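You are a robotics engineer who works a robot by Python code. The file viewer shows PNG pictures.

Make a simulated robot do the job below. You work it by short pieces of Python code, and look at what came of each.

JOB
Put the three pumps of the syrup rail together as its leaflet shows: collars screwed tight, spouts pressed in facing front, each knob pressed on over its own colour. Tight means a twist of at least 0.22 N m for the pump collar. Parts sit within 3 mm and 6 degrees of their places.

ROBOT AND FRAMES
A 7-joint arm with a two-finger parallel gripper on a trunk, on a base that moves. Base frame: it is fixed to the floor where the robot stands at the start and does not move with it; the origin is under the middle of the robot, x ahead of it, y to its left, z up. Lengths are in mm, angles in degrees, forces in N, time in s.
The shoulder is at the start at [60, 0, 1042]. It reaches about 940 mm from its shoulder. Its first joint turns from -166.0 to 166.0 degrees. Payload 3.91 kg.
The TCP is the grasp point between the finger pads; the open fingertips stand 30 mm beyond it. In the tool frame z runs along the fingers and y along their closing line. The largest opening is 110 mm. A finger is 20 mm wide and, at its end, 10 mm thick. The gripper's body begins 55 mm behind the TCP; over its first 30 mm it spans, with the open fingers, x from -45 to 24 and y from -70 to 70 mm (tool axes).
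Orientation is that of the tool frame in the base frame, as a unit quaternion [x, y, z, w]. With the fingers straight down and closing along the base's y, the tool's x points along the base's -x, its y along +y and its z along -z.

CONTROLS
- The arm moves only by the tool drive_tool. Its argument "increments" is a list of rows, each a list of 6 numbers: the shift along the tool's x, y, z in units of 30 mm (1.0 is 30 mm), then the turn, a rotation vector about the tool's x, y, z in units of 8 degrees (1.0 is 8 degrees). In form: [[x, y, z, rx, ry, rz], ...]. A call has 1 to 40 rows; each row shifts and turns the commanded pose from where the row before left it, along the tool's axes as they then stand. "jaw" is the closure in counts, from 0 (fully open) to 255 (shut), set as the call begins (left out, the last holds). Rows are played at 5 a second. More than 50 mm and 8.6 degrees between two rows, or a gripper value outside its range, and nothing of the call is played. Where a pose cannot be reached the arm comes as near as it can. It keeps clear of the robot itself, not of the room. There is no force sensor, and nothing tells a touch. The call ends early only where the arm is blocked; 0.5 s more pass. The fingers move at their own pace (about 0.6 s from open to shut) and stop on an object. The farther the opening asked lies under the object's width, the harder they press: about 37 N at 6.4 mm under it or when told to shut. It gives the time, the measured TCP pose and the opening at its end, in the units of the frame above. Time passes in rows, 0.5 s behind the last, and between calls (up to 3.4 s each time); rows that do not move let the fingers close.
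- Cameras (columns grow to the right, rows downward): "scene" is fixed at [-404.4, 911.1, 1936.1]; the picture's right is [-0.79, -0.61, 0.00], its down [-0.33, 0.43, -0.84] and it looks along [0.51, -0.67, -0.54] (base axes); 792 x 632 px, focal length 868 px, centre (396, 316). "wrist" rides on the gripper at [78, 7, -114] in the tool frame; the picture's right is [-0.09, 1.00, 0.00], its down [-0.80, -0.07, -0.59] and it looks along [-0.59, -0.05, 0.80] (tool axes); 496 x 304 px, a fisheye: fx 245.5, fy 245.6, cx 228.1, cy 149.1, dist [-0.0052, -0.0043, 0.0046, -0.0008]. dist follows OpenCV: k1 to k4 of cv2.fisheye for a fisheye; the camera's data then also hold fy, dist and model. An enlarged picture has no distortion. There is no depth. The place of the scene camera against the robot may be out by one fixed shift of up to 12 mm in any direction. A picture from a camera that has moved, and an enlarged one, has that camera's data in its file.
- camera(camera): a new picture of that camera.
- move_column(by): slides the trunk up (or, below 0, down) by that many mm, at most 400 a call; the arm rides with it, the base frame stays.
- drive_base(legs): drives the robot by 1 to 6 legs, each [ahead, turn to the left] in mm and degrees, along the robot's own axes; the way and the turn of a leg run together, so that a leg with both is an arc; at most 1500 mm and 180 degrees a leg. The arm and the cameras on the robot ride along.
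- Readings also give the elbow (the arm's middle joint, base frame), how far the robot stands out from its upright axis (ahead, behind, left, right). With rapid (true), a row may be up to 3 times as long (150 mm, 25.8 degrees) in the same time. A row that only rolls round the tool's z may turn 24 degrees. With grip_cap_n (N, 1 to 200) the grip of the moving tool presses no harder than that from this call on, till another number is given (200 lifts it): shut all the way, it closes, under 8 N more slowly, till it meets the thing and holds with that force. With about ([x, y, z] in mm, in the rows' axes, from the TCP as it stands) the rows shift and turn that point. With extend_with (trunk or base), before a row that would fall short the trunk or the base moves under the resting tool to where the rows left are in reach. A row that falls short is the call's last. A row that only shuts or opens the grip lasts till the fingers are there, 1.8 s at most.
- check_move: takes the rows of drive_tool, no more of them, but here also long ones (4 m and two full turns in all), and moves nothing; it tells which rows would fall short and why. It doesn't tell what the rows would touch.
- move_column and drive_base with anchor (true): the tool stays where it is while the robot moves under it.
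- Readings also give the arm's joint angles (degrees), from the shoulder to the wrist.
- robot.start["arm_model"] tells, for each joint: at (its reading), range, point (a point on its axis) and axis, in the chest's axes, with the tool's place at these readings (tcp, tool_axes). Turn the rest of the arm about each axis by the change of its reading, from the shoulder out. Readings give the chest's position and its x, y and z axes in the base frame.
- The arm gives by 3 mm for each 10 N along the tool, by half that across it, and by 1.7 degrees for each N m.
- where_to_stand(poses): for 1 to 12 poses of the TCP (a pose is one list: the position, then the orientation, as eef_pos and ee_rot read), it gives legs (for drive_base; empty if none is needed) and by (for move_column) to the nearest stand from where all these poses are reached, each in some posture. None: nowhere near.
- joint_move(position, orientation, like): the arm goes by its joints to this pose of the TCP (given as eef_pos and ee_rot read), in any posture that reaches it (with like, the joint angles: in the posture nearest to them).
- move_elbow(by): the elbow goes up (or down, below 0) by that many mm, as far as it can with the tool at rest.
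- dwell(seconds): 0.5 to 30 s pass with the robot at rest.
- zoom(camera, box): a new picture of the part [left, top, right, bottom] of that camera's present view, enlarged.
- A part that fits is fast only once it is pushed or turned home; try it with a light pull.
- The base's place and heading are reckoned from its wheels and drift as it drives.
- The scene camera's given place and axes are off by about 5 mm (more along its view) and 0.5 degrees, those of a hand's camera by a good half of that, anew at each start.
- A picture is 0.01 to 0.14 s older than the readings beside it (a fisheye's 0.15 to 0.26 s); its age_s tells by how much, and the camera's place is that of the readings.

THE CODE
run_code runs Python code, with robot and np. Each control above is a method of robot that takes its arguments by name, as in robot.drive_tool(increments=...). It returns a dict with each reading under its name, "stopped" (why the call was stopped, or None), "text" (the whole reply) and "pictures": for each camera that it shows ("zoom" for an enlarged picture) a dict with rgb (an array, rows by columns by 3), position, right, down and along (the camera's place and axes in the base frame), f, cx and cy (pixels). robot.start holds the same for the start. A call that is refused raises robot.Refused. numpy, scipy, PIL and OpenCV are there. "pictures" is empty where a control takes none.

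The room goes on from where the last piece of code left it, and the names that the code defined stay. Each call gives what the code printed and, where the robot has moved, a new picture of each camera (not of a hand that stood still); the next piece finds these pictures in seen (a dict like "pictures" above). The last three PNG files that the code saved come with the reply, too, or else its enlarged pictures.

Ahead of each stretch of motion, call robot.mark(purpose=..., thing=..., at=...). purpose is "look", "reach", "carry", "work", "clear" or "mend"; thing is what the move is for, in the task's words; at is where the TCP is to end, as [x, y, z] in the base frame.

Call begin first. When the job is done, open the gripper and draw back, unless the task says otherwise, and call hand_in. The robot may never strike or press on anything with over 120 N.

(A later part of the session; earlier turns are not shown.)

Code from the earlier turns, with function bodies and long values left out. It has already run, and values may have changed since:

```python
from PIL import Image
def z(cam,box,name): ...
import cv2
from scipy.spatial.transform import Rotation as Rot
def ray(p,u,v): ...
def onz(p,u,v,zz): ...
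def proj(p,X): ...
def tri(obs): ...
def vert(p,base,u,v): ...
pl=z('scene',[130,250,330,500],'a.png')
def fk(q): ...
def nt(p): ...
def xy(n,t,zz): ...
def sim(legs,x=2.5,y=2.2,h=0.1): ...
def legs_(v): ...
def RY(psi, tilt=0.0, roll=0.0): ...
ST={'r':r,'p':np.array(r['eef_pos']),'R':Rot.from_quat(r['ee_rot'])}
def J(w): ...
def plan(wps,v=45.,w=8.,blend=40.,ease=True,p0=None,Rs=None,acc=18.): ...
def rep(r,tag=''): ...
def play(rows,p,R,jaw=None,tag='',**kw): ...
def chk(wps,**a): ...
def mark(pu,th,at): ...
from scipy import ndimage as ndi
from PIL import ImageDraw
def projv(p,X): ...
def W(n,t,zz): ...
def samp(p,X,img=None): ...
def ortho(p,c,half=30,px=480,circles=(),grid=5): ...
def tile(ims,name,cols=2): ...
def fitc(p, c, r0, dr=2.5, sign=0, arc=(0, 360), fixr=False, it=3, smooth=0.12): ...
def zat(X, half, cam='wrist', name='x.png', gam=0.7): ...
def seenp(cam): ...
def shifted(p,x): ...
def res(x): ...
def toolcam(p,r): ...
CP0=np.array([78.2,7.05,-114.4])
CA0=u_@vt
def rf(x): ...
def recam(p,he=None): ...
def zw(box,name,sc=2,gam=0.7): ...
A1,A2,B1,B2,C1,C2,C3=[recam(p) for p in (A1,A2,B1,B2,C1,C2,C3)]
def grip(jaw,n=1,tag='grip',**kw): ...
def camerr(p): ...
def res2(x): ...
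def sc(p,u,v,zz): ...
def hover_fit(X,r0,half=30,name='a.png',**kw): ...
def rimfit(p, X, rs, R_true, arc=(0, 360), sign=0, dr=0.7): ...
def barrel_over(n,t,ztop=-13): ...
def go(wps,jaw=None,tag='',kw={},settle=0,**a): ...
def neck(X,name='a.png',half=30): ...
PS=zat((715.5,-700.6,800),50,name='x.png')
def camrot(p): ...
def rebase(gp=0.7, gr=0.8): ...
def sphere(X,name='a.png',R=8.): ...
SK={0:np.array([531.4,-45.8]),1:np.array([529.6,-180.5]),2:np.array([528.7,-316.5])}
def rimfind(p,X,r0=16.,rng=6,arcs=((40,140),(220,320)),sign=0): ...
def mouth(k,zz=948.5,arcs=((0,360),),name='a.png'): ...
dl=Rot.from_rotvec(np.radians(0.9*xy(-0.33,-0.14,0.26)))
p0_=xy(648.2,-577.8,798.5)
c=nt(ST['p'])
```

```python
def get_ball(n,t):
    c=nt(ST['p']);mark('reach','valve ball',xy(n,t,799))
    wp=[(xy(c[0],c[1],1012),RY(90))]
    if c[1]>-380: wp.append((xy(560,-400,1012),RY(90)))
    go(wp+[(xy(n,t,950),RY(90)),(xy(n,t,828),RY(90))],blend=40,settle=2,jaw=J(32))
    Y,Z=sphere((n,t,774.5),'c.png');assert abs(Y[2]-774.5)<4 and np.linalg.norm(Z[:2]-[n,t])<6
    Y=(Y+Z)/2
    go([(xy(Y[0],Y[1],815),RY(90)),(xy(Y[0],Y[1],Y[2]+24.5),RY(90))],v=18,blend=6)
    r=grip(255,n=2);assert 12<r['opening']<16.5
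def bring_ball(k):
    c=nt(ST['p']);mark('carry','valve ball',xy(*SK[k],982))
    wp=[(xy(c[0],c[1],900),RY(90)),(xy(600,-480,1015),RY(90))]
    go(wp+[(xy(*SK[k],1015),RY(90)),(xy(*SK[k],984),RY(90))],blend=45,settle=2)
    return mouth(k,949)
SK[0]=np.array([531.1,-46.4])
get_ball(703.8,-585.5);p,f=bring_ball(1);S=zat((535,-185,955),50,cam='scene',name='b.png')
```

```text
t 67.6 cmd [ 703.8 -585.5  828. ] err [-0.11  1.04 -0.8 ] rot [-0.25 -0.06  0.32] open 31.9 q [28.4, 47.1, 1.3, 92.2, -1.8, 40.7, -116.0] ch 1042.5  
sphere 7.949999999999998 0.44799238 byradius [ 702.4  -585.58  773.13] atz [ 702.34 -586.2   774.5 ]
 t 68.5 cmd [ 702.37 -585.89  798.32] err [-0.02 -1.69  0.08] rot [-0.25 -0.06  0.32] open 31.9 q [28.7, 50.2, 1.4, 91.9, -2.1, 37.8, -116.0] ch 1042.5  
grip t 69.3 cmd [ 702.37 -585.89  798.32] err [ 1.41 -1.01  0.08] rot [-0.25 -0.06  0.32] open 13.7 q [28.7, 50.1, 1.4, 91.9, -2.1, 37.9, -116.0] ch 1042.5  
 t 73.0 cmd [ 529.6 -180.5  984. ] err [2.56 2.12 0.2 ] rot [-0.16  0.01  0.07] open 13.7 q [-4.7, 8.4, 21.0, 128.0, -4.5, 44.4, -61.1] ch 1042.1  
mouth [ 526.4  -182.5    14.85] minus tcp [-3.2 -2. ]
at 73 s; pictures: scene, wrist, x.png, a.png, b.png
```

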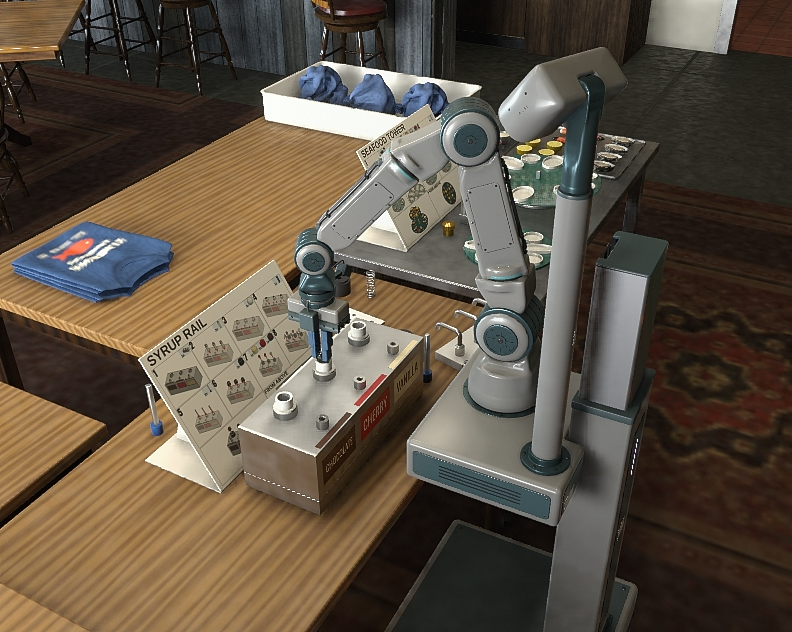

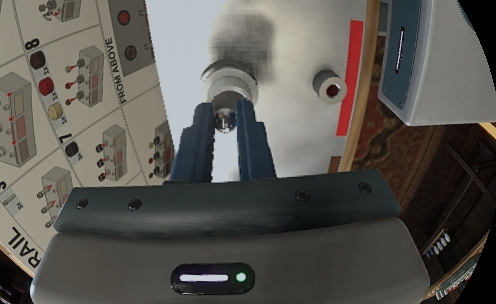

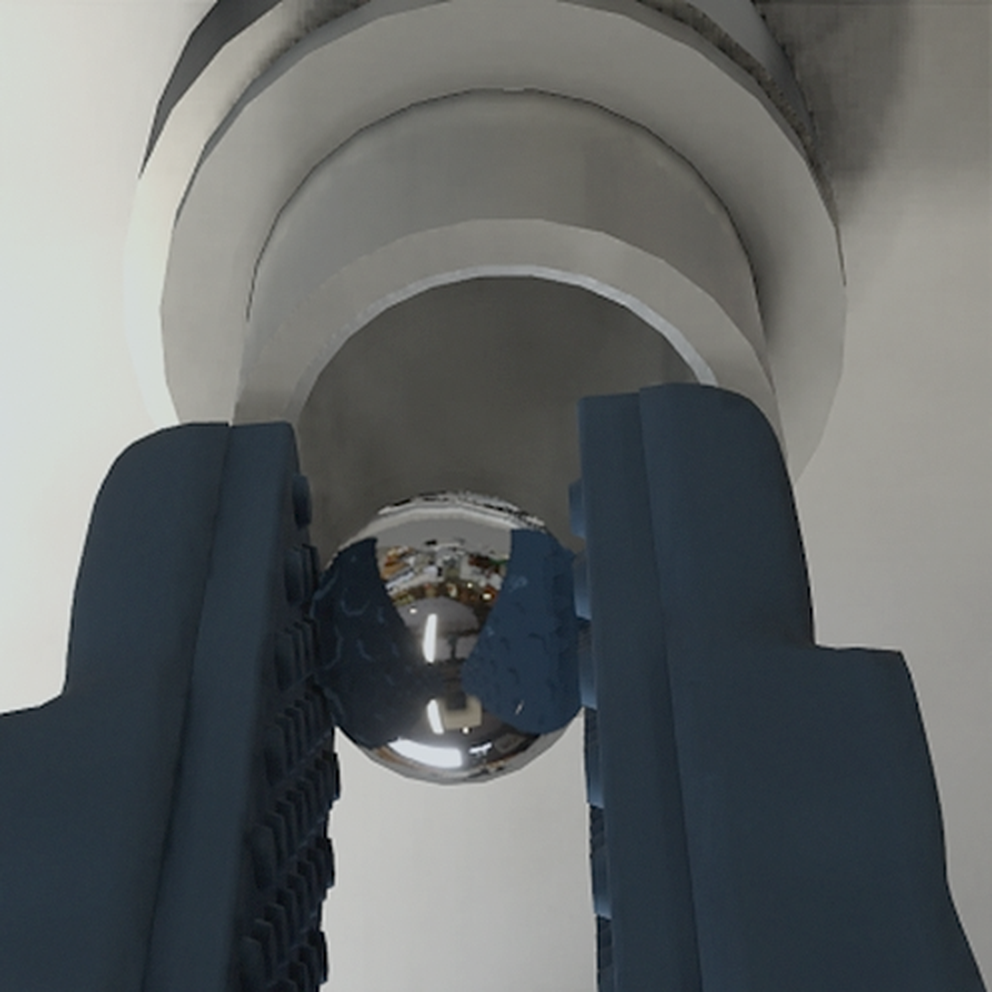

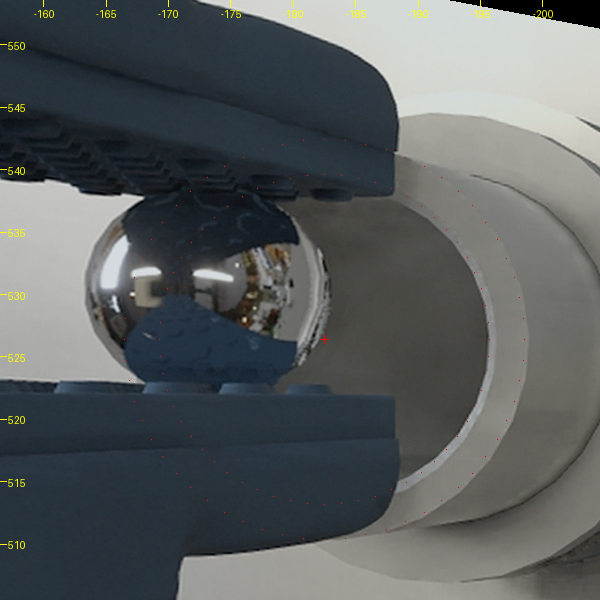

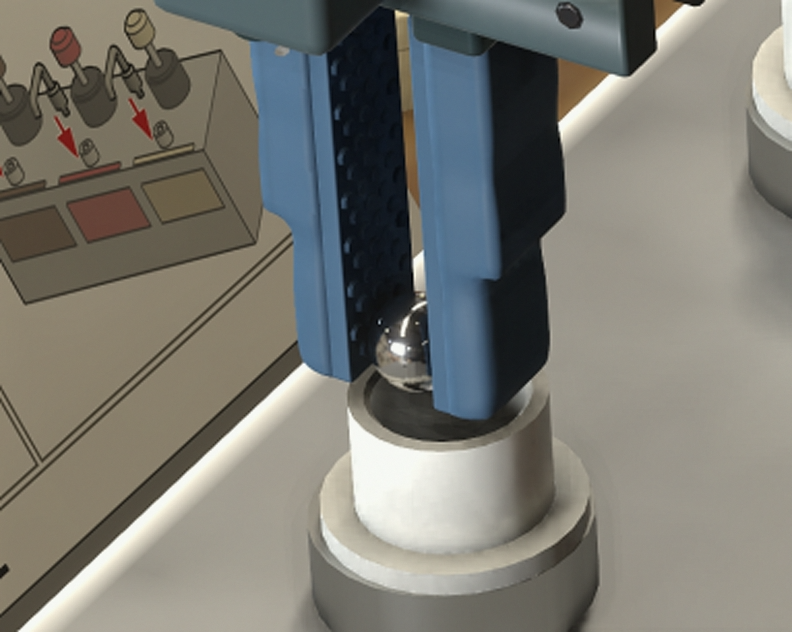

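```python
def drop_ball(k,f):
    r=go([(xy(f[0],f[1],982),RY(90))],v=6)
    mark('clear','valve ball',xy(f[0],f[1],1012))
    r=grip(J(32),n=3);p,f2=mouth(k,949,name='d.png');SK[k]=f2[:2].copy();return p
pd=drop_ball(1,f)
get_ball(757.5,-592.5);p,f=bring_ball(2);S=zat((535,-320,955),50,cam='scene',name='b.png');tile([Image.fromarray(pd['rgb']).resize((600,600)),Image.open('a.png')],'a.png')
```

```text
t 73.6 cmd [ 526.4 -182.5  982. ] err [ 1.79  0.43 -1.4 ] rot [-0.16  0.01  0.16] open 13.7 q [-4.5, 8.0, 20.9, 129.0, -4.4, 43.7, -61.4] ch 1042.1  
grip t 74.6 cmd [ 526.4 -182.5  982. ] err [ 1.91  0.51 -1.5 ] rot [-0.16  0.01  0.16] open 31.6 q [-4.5, 8.1, 21.0, 129.0, -4.4, 43.7, -61.4] ch 1042.1  
mouth [ 527.4  -179.5    28.06] minus tcp [1. 3.]
 t 78.5 cmd [ 757.5 -592.5  828. ] err [ 0.45 -0.94  0.8 ] rot [-0.16  0.01  0.16] open 31.6 q [27.2, 53.2, 2.1, 78.6, -2.4, 48.2, -114.1] ch 1042.1  
sphere 8.399999999999997 0.4926064 byradius [ 756.73 -595.45  782.64] atz [ 757.11 -591.65  774.5 ]
Traceback (most recent call last):
  File "code42", line 7, in <module>
    get_ball(757.5,-592.5);p,f=bring_ball(2);S=zat((535,-320,955),50,cam='scene',name='b.png');tile([Image.fromarray(pd['rgb']).resize((600,600)),Image.open('a.png')],'a.png')
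    ~~~~~~~~^^^^^^^^^^^^^^
  File "code41", line 7, in get_ball
    Y,Z=sphere((n,t,774.5),'c.png');assert abs(Y[2]-774.5)<4 and np.linalg.norm(Z[:2]-[n,t])<6
                                           ^^^^^^^^^^^^^^^^^^^^^^^^^^^^^^^^^^^^^^^^^^^^^^^^^^^
AssertionError
at 79 s; pictures: scene, wrist, d.png, x.png, c.png
```

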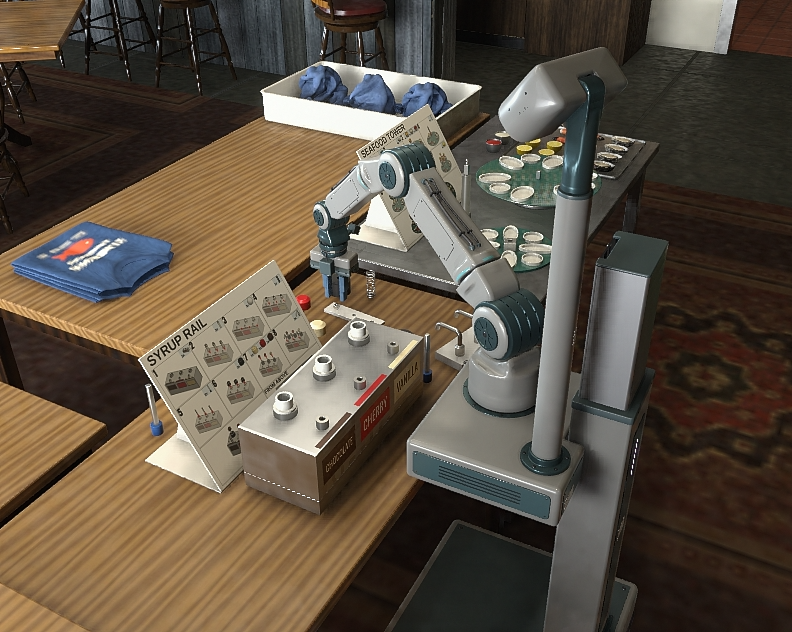

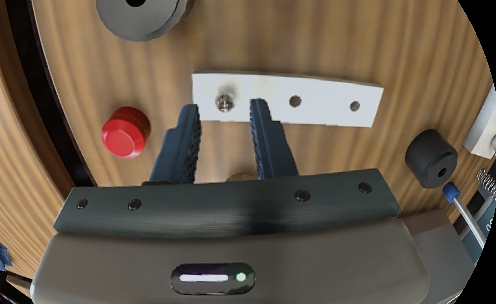

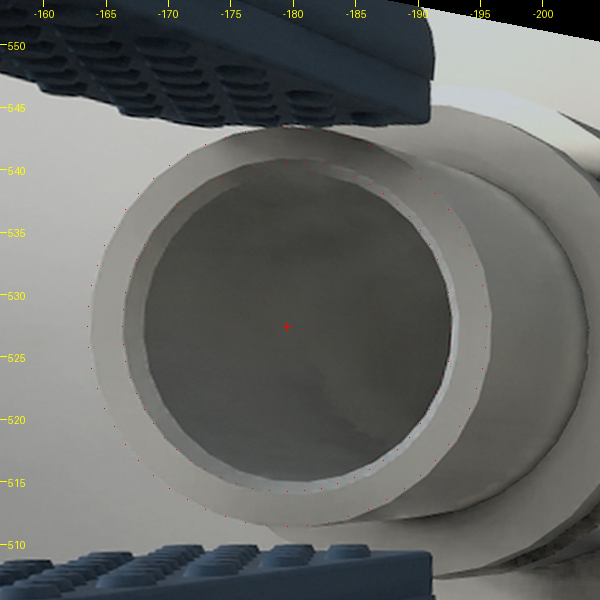

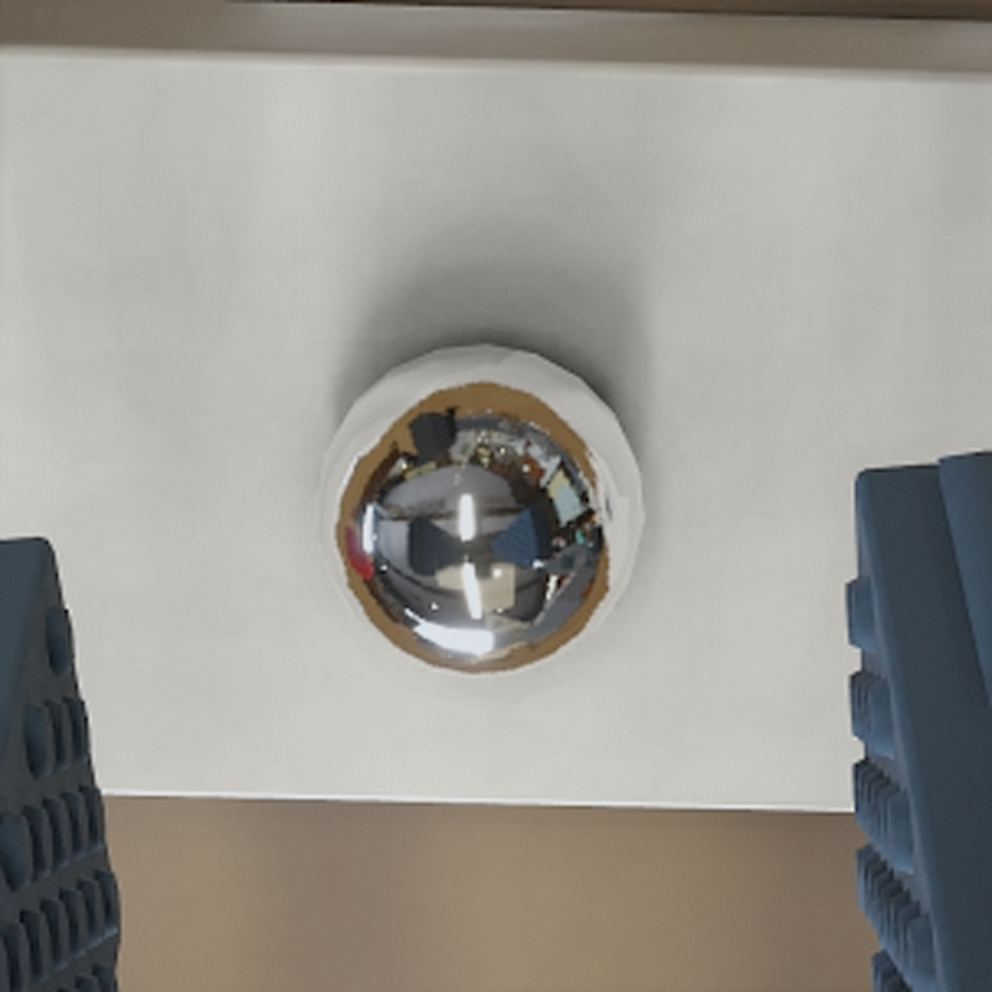

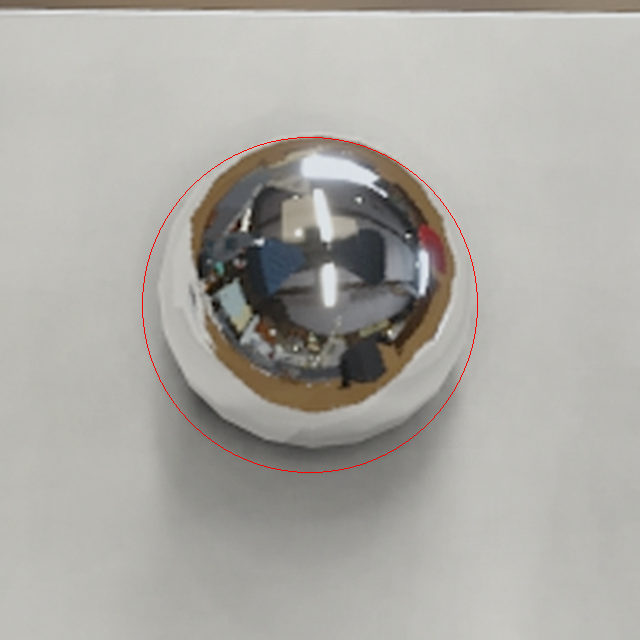

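```python
go([(xy(757.4,-590.4,815),RY(90)),(xy(757.4,-590.4,798.2),RY(90))],v=18,blend=6)
r=grip(255,n=2);assert 12<r['opening']<16.5
PC1b=zat((799,-678,800),45,name='x.png');PKRb=zat((843,-577,785),35,name='x.png')
p,f=bring_ball(2);S=zat((535,-320,955),50,cam='scene',name='b.png')
```

```text
t 79.5 cmd [ 757.4 -590.4  798.2] err [ 0.95 -0.67 -0.1 ] rot [-0.16  0.01  0.16] open 31.6 q [27.0, 56.3, 2.1, 78.2, -2.7, 45.5, -113.7] ch 1042.1  
grip t 80.2 cmd [ 757.4 -590.4  798.2] err [ 1.06 -0.59 -0.1 ] rot [-0.16  0.01  0.16] open 14.0 q [27.0, 56.3, 2.2, 78.2, -2.7, 45.5, -113.7] ch 1042.1  
 t 83.5 cmd [ 528.7 -316.5  984. ] err [ 1.81  1.01 -2.  ] rot [-0.16  0.01  0.16] open 14.0 q [10.3, 3.3, 12.5, 133.8, -1.3, 43.0, -86.7] ch 1041.9  
mouth [ 528.5  -317.3    12.96] minus tcp [-0.2 -0.8]
at 84 s; pictures: scene, wrist, x.png, a.png, b.png
```

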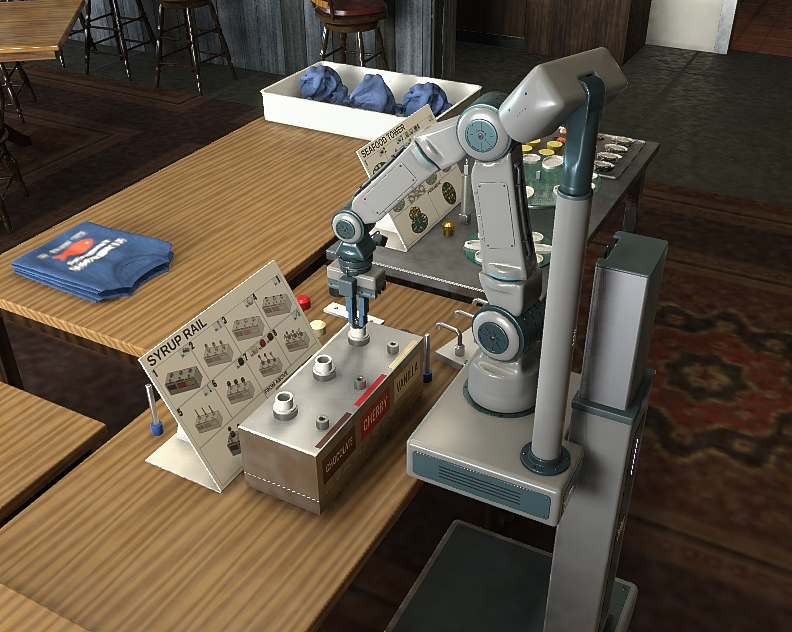

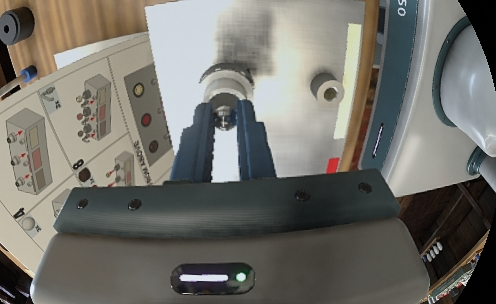

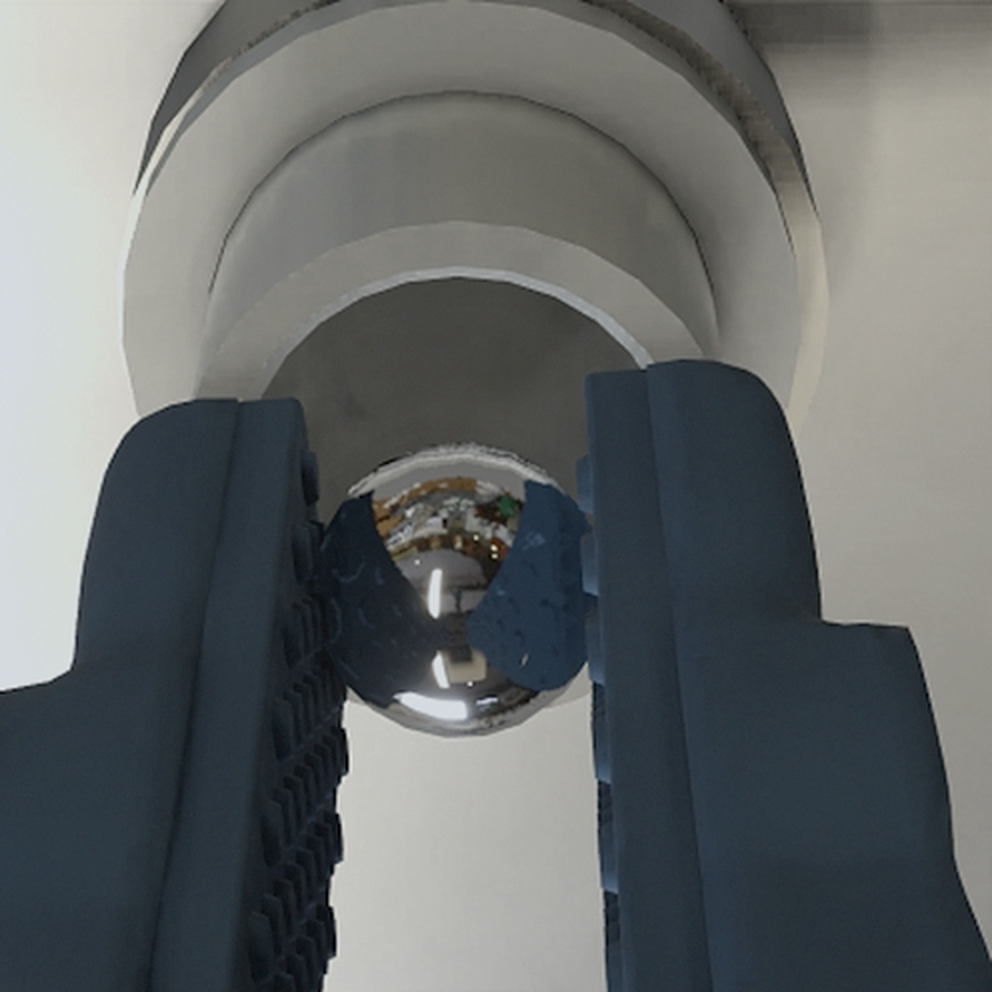

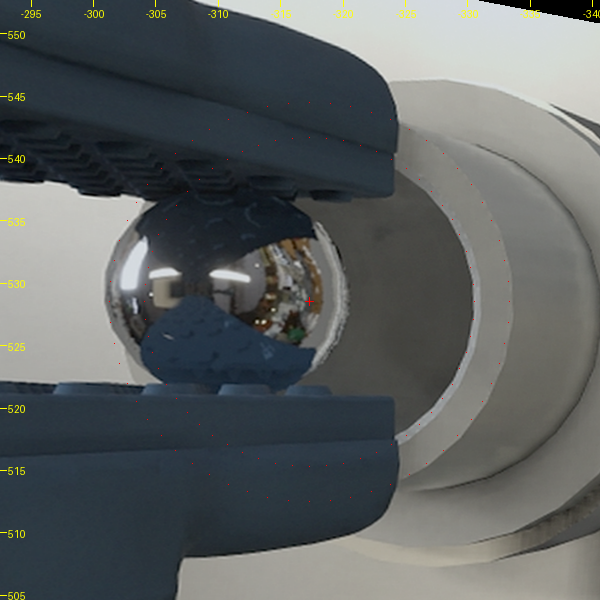

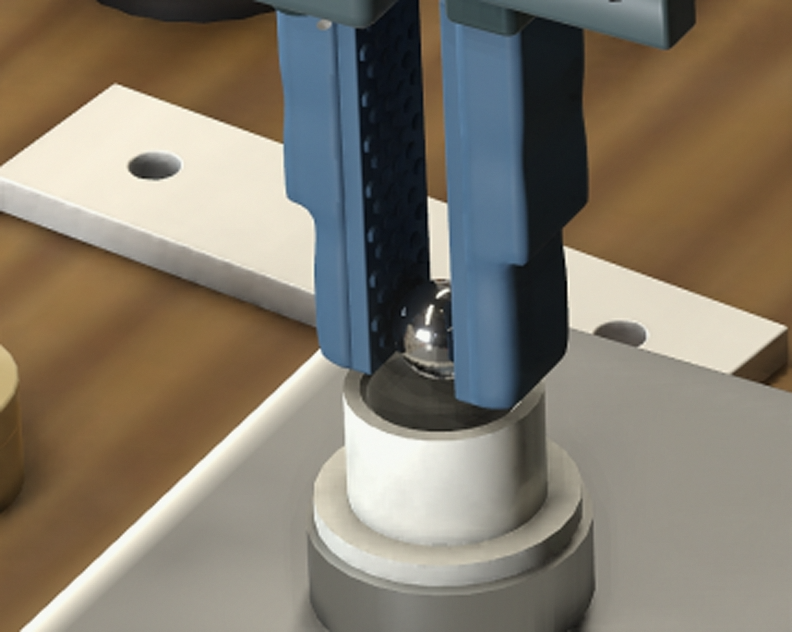

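```python
c=nt(ST['p']);mark('clear','valve ball',xy(c[0],c[1],1012))
r=grip(J(40),n=3);pd,f2=mouth(2,949,name='b.png');SK[2]=f2[:2].copy()
print([nt(onz(PS,470,670,zz)) for zz in(828,832)])
mark('reach','spring',xy(714,-699,843))
go([(xy(c[0],c[1],1008),RY(90)),(xy(600,-470,1008),RY(90)),(xy(714,-699,960),RY(90)),(xy(714,-699,878),RY(90))],blend=40,settle=2)
p=zat((714,-699,815),35,name='a.png');tile([ortho(p,(714,-699,830),half=20,px=500),ortho(p,(714,-699,761),half=20,px=500),ortho(PS,(714,-699,830),half=20,px=500),ortho(PS,(714,-699,761),half=20,px=500)],'c.png')
```

```text
grip t 84.5 cmd [ 528.7 -316.5  984. ] err [ 1.18 -0.3  -1.5 ] rot [-0.16  0.01  0.16] open 39.9 q [10.4, 3.3, 12.5, 133.7, -1.3, 43.0, -86.8] ch 1041.9  
mouth [ 527.5  -314.5    29.61] minus tcp [-1.2  2. ]
[array([ 714.94, -698.73,  828.  ]), array([ 713.64, -700.33,  832.  ])]
 t 87.8 cmd [ 714. -699.  878.] err [ 0.79 -0.26  2.5 ] rot [-0.    0.    0.16] open 39.9 q [35.9, 51.2, -0.6, 73.2, 0.4, 55.5, -126.3] ch 1042.4
at 88 s; pictures: scene, wrist, b.png, a.png, c.png
```

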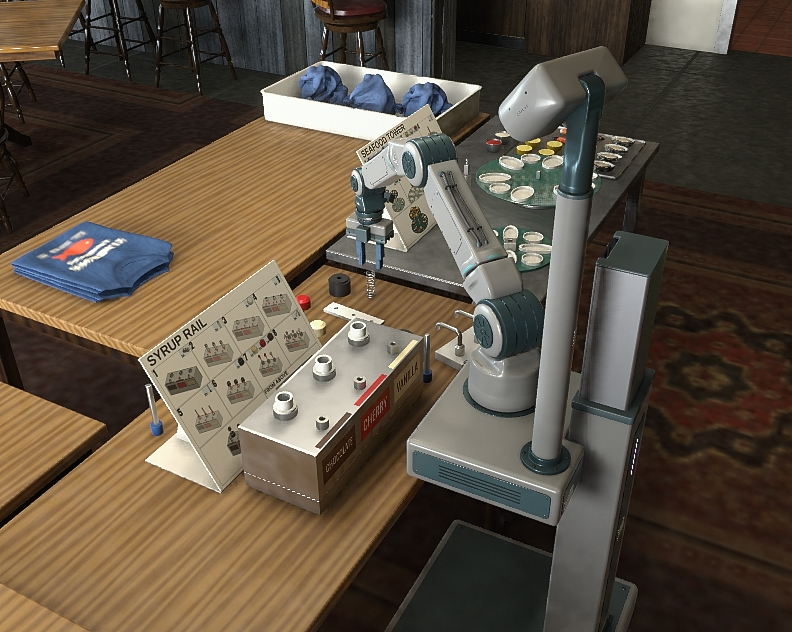

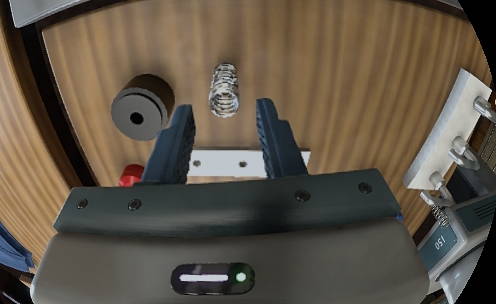

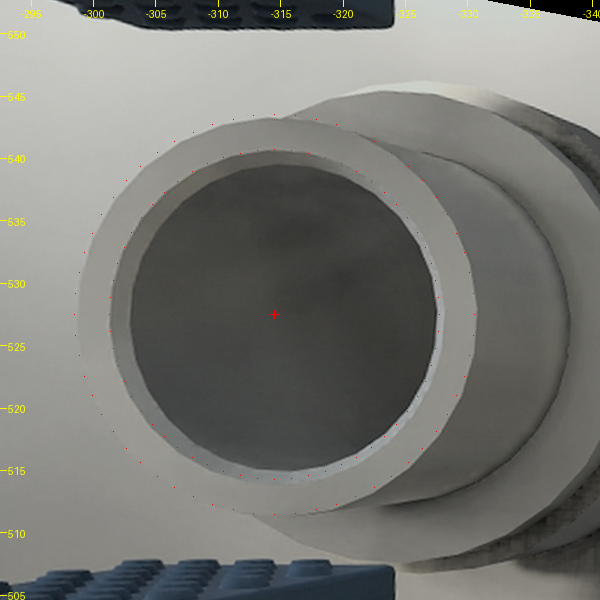

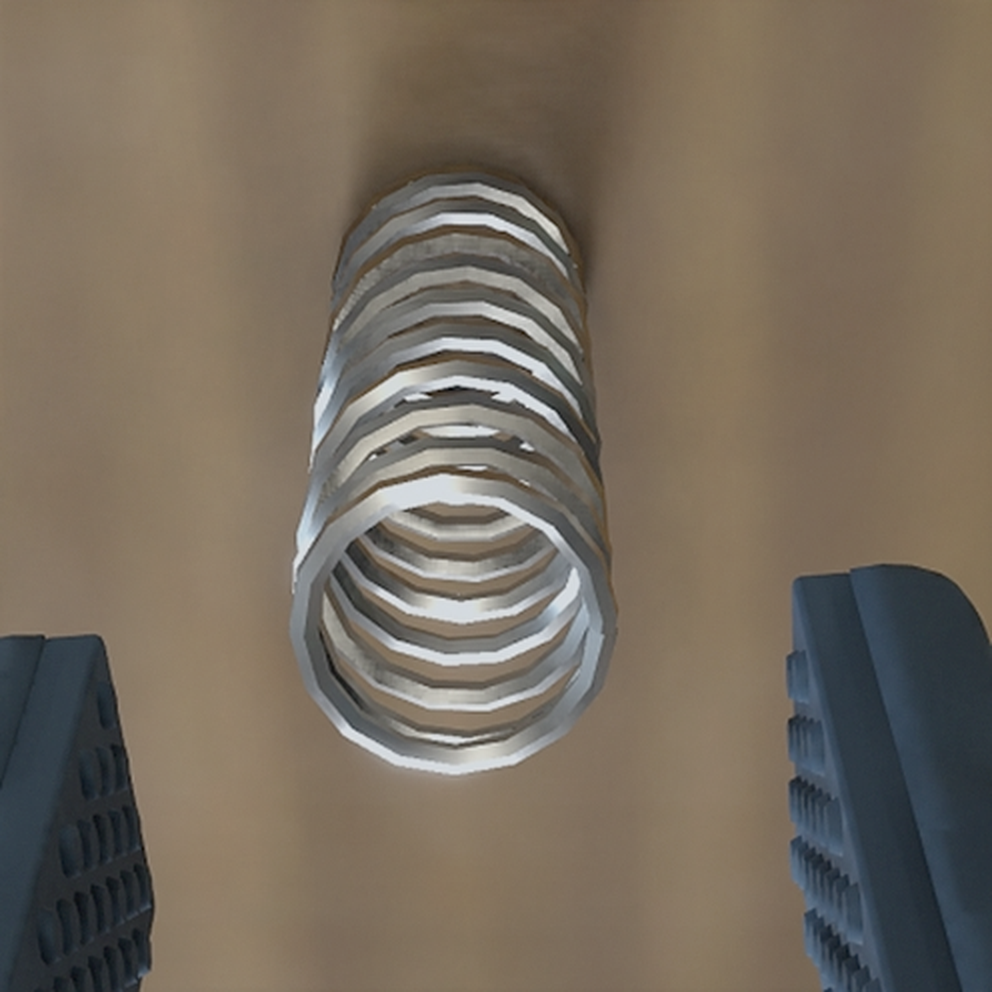

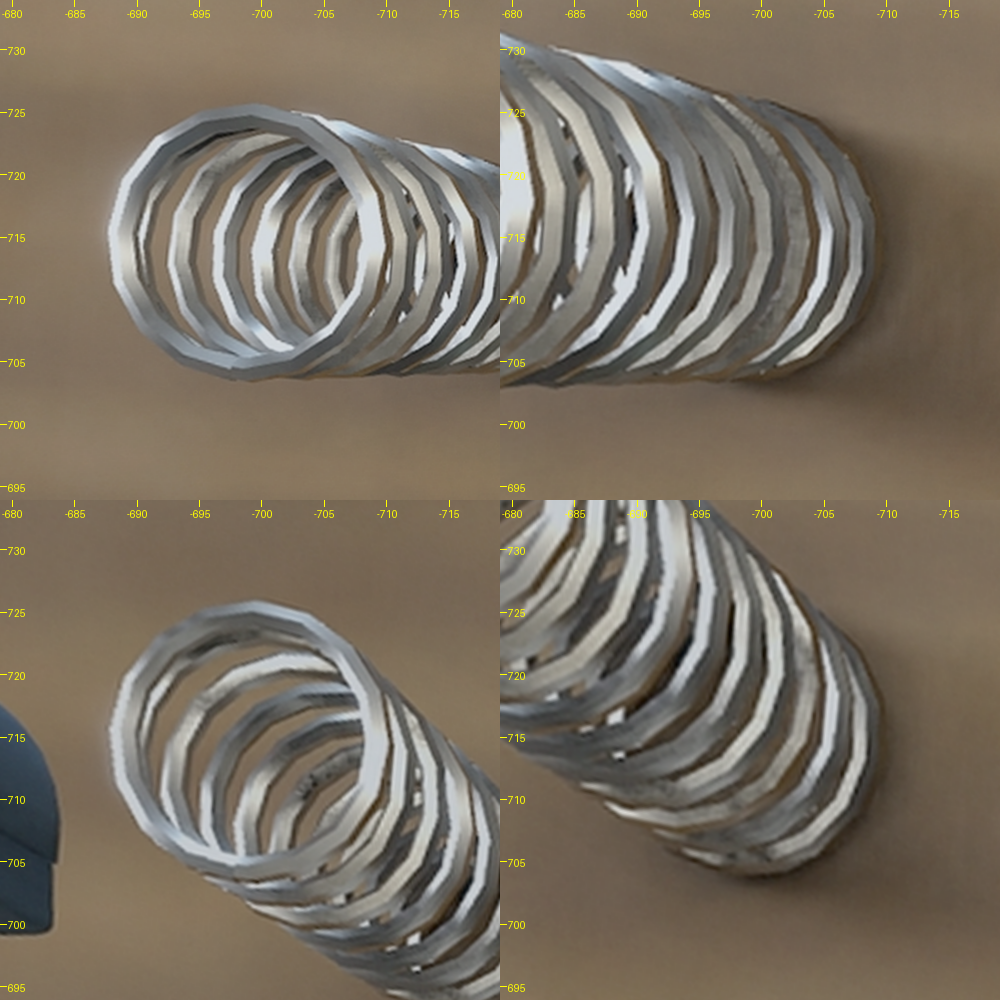

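```python
go([(xy(714.6,-698.8,862),RY(90)),(xy(714.6,-698.8,840),RY(90))],v=18,blend=6)
r=grip(255,n=2,grip_cap_n=18);print(r['opening']);assert 17<r['opening']<24
g=zat((714.6,-698.8,820),35,name='c.png')
mark('carry','spring',xy(*SK[0],985))
go([(xy(714.6,-698.8,930),RY(90)),(xy(610,-500,1065),RY(90)),(xy(535,-250,1065),RY(90)),(xy(*SK[0],1065),RY(90)),(xy(*SK[0],1040),RY(90),8)],blend=45,settle=3)
def spring_over(k,zz=949.5,drop=79):
    c=nt(ST['p']);X=(SK[k][0],SK[k][1],zz);p=zat((X[0],X[1],zz+5),30,name='x.png');f=rimfind(p,X,(16.,13.2),arcs=((170,370),),sign=(0,1))
    zb=c[2]-drop;g=rimfind(p,(c[0],c[1],zb),(11.,),rng=4,arcs=((200,340),),sign=(0,))
    tile([ortho(p,X,half=20,px=600,circles=[(f[0],f[1],16),(f[0],f[1],13.2)],grid=2),ortho(p,(X[0],X[1],zb),half=20,px=600,circles=[(g[0],g[1],11)],grid=2)],'a.png');print('mouth',f,'end',g,'d',f[:2]-g[:2]);return p,f,g
p,f,g=spring_over(0);S=zat((535,-50,975),60,cam='scene',name='b.png')
```

```text
t 88.9 cmd [ 714.6 -698.8  840. ] err [1.38 0.55 0.8 ] rot [-0.16  0.01  0.16] open 39.9 q [35.9, 54.5, -0.3, 73.6, 0.1, 51.8, -126.0] ch 1042.4  
grip t 90.5 cmd [ 714.6 -698.8  840. ] err [1.65 0.41 0.9 ] rot [-0.07  0.09  0.16] open 21.7 q [35.9, 54.6, -0.3, 73.4, 0.1, 52.0, -126.0] ch 1042.4  
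21.7
 t 95.8 cmd [ 531.1  -46.4 1040. ] err [ 1.34  1.2  -2.7 ] rot [-0.24  0.1   0.16] open 21.7 q [-13.5, 14.4, 31.2, 110.8, -8.9, 57.2, -41.0] ch 1042.4  
mouth [531.1  -46.    29.57] end [530.9  -43.2   19.31] d [ 0.2 -2.8]
at 96 s; pictures: scene, wrist, x.png, a.png, b.png
```

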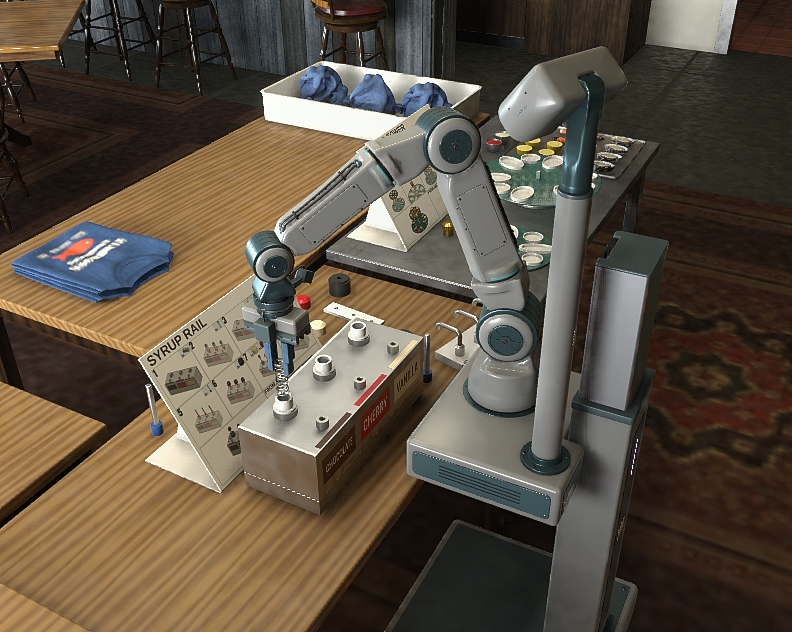

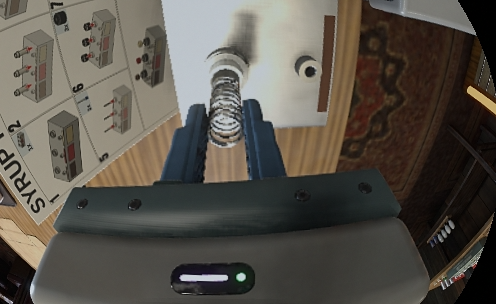

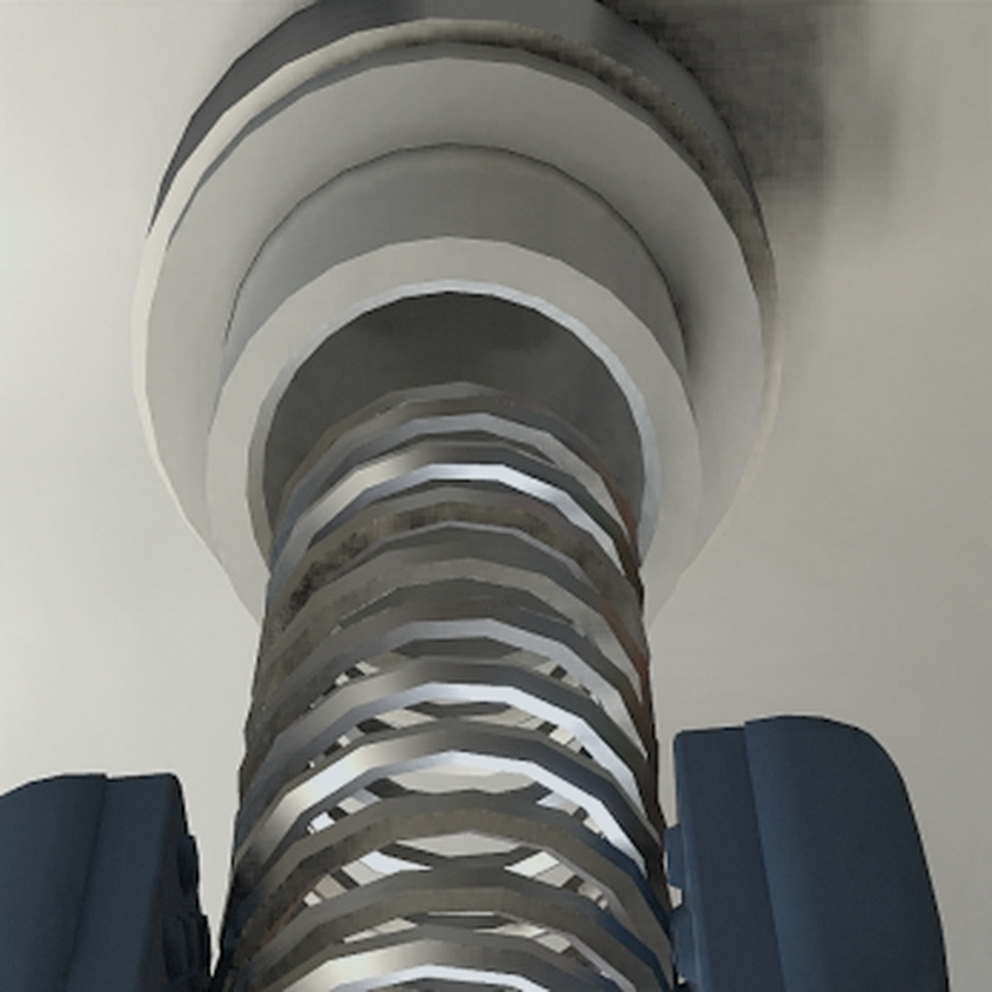

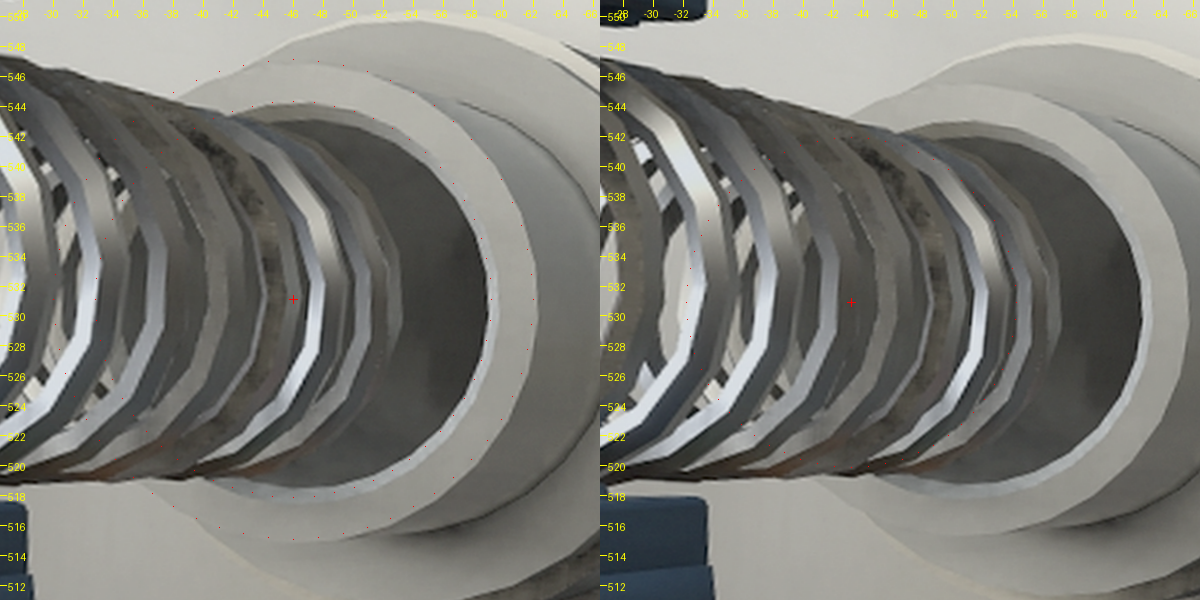

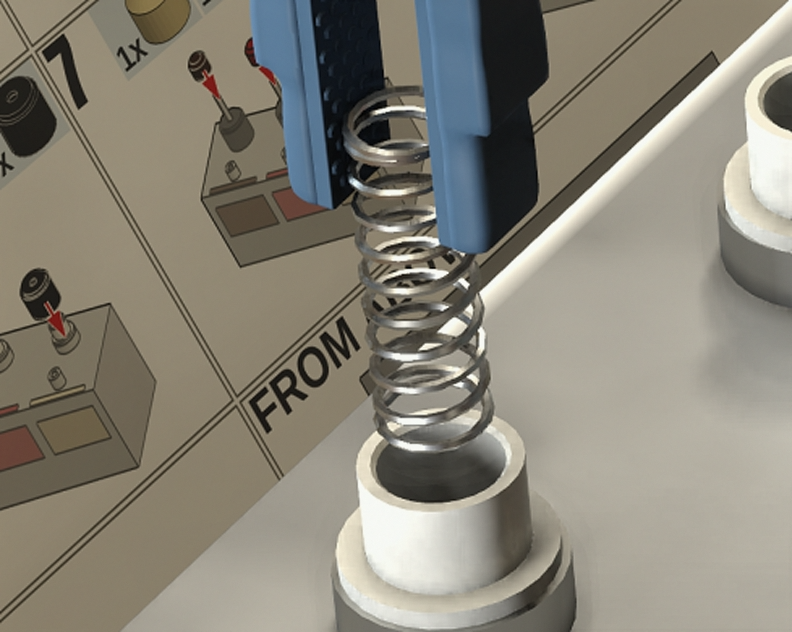

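```python
go([(xy(531.1,-46.4,1022),RY(90),8),(xy(531.1,-46.4,984),RY(90),16)],blend=1)
S0_=zat((535,-50,965),50,cam='scene',name='c.png')
mark('clear','spring',xy(531.1,-46.4,1060))
r=grip(J(40),n=3,grip_cap_n=200)
p,f=mouth(0,950);S=zat((535,-50,965),50,cam='scene',name='b.png');Image.fromarray(S0_['rgb']).save('c.png')
```

```text
t 97.2 cmd [531.1 -46.4 984. ] err [ 2.33 -0.18 -1.3 ] rot [-0.16  0.01  0.16] open 21.7 q [-15.3, 19.3, 29.7, 115.1, -12.6, 48.8, -37.8] ch 1042.4  
grip t 98.2 cmd [531.1 -46.4 984. ] err [ 1.28 -0.41 -3.1 ] rot [-0.16  0.01  0.16] open 39.9 q [-15.3, 19.2, 29.7, 115.1, -12.6, 48.9, -37.8] ch 1042.4  
mouth [530.9  -45.4   28.43] minus tcp [-0.2  1. ]
at 98 s; pictures: scene, wrist, a.png, b.png, c.png
```

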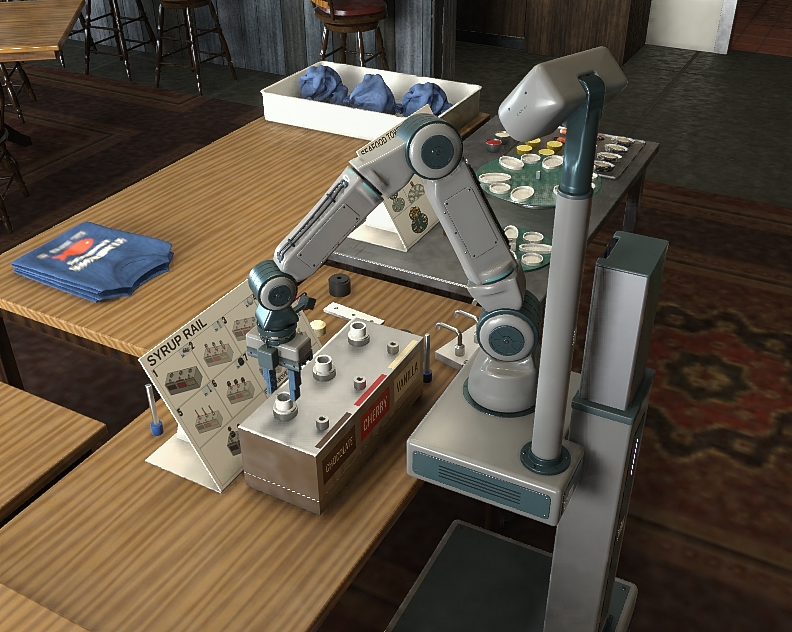

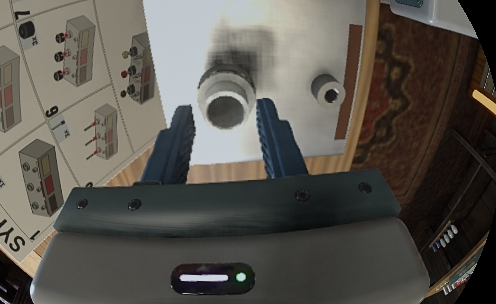

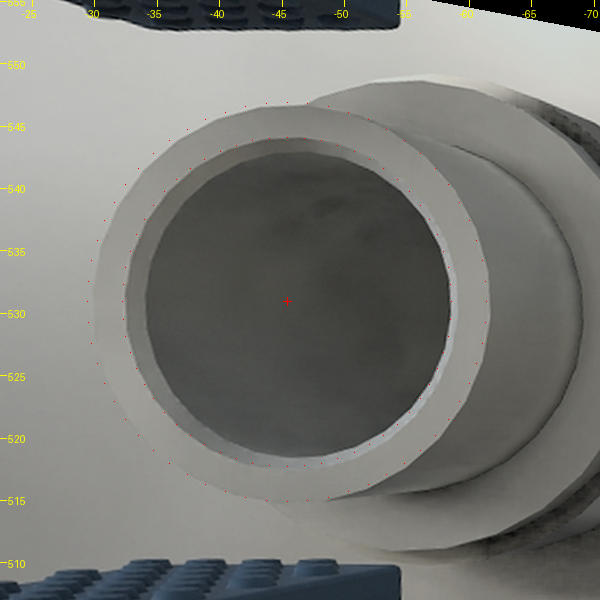

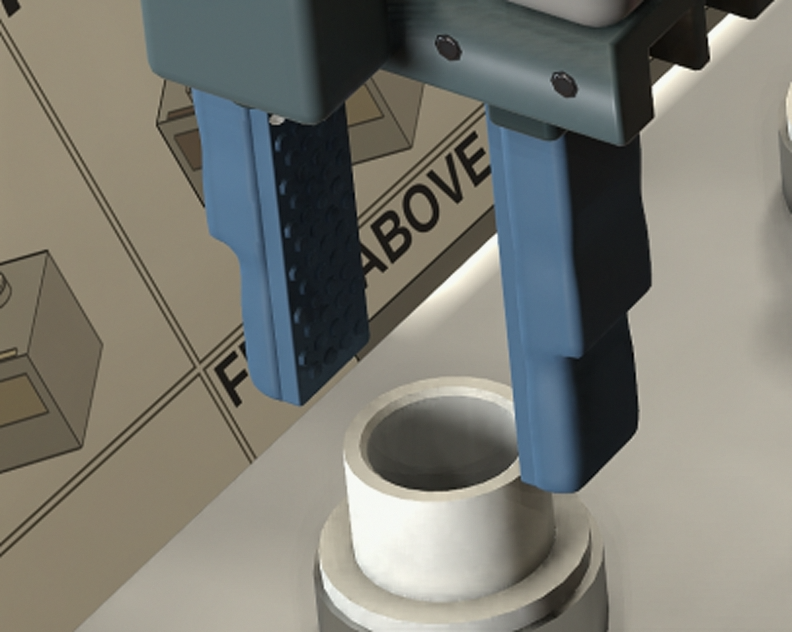

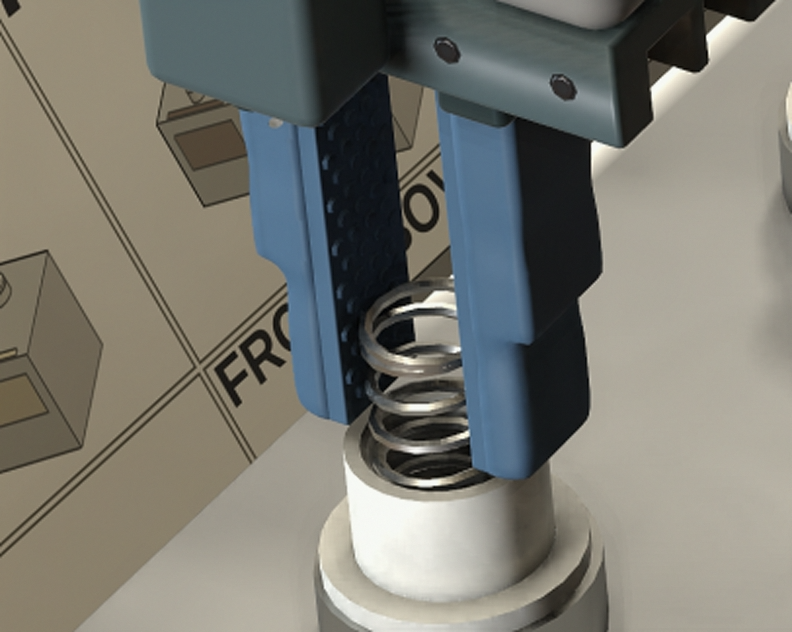

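```python
SK[0]=np.array([531.0,-45.9])
print('spr3',nt(onz(A1,359,709,830)),nt(onz(A1,371,652,761)),'leaf top',nt(onz(A1,538,769,1026)),sc(pl,165,275,1026),'pluL',sc(pl,190,342,885),sc(pl,213,460,760))
r=robot.move_column(by=100);ST['r']=r;ST['p']=ST['p']+[0,0,100];rep(r)
mark('reach','spring',xy(851,-250,840))
wp=[(xy(700,-160,1115),RY(90)),(xy(852,-250,1115),RY(90)),(xy(852,-250,880),RY(90),35)]
chk(wp)
```

```text
spr3 [ 851.83 -251.83  830.  ] [ 853.18 -246.06  761.  ] leaf top [ 760.09 -359.   1026.  ] [ 766.18   64.16 1026.  ] pluL [842.52 -15.5  885.  ] [845.92 -17.85 760.  ]
 t 100.0 cmd [ 531.1  -46.4 1084. ] err [ 1.51 -0.85 -1.8 ] rot [-0.16  0.01  0.16] open 39.9 q [-15.4, 18.9, 29.5, 114.9, -12.3, 49.3, -38.2] ch 1139.0  
17 every row is in reach
at 100 s; pictures: scene, wrist
```

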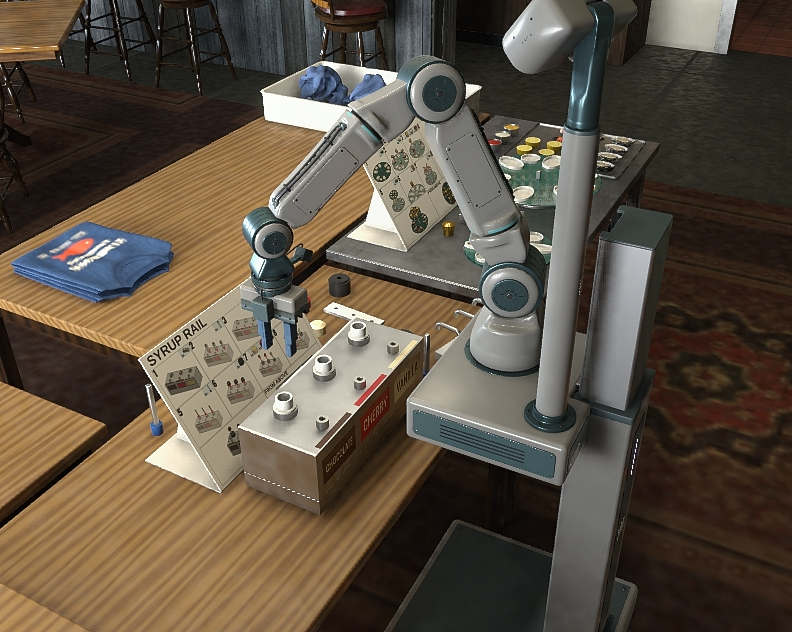

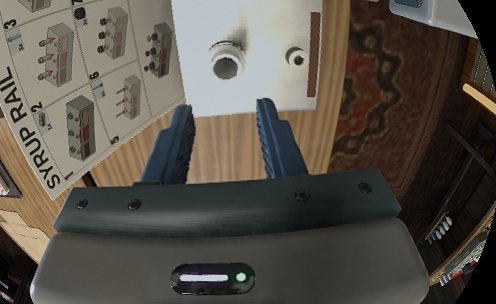

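```python
pi=zat((531,-46,940),25,name='c.png',gam=0.5)
go(wp,blend=45,settle=3)
p=zat((852,-250,815),35,name='x.png');tile([ortho(p,(852,-250,830),half=20,px=600,grid=2),ortho(p,(852,-250,761),half=20,px=600,grid=2)],'a.png')
S=zat((800,-250,1020),150,cam='scene',name='b.png');Image.fromarray(pi['rgb']).resize((600,600)).save('c.png')
print(fitc(p,(852,-250,830),11,dr=3,sign=0,arc=(10,170)))
```

```text
t 104.1 cmd [ 852. -250.  880.] err [ 1.21  0.46 -2.2 ] rot [-0.16  0.01  0.16] open 39.9 q [2.4, 64.8, 17.2, 65.4, -19.9, 52.6, -72.2] ch 1139.0  
[ 853.25 -248.15    8.71    0.61]
at 104 s; pictures: scene, wrist, a.png, b.png, c.png
```

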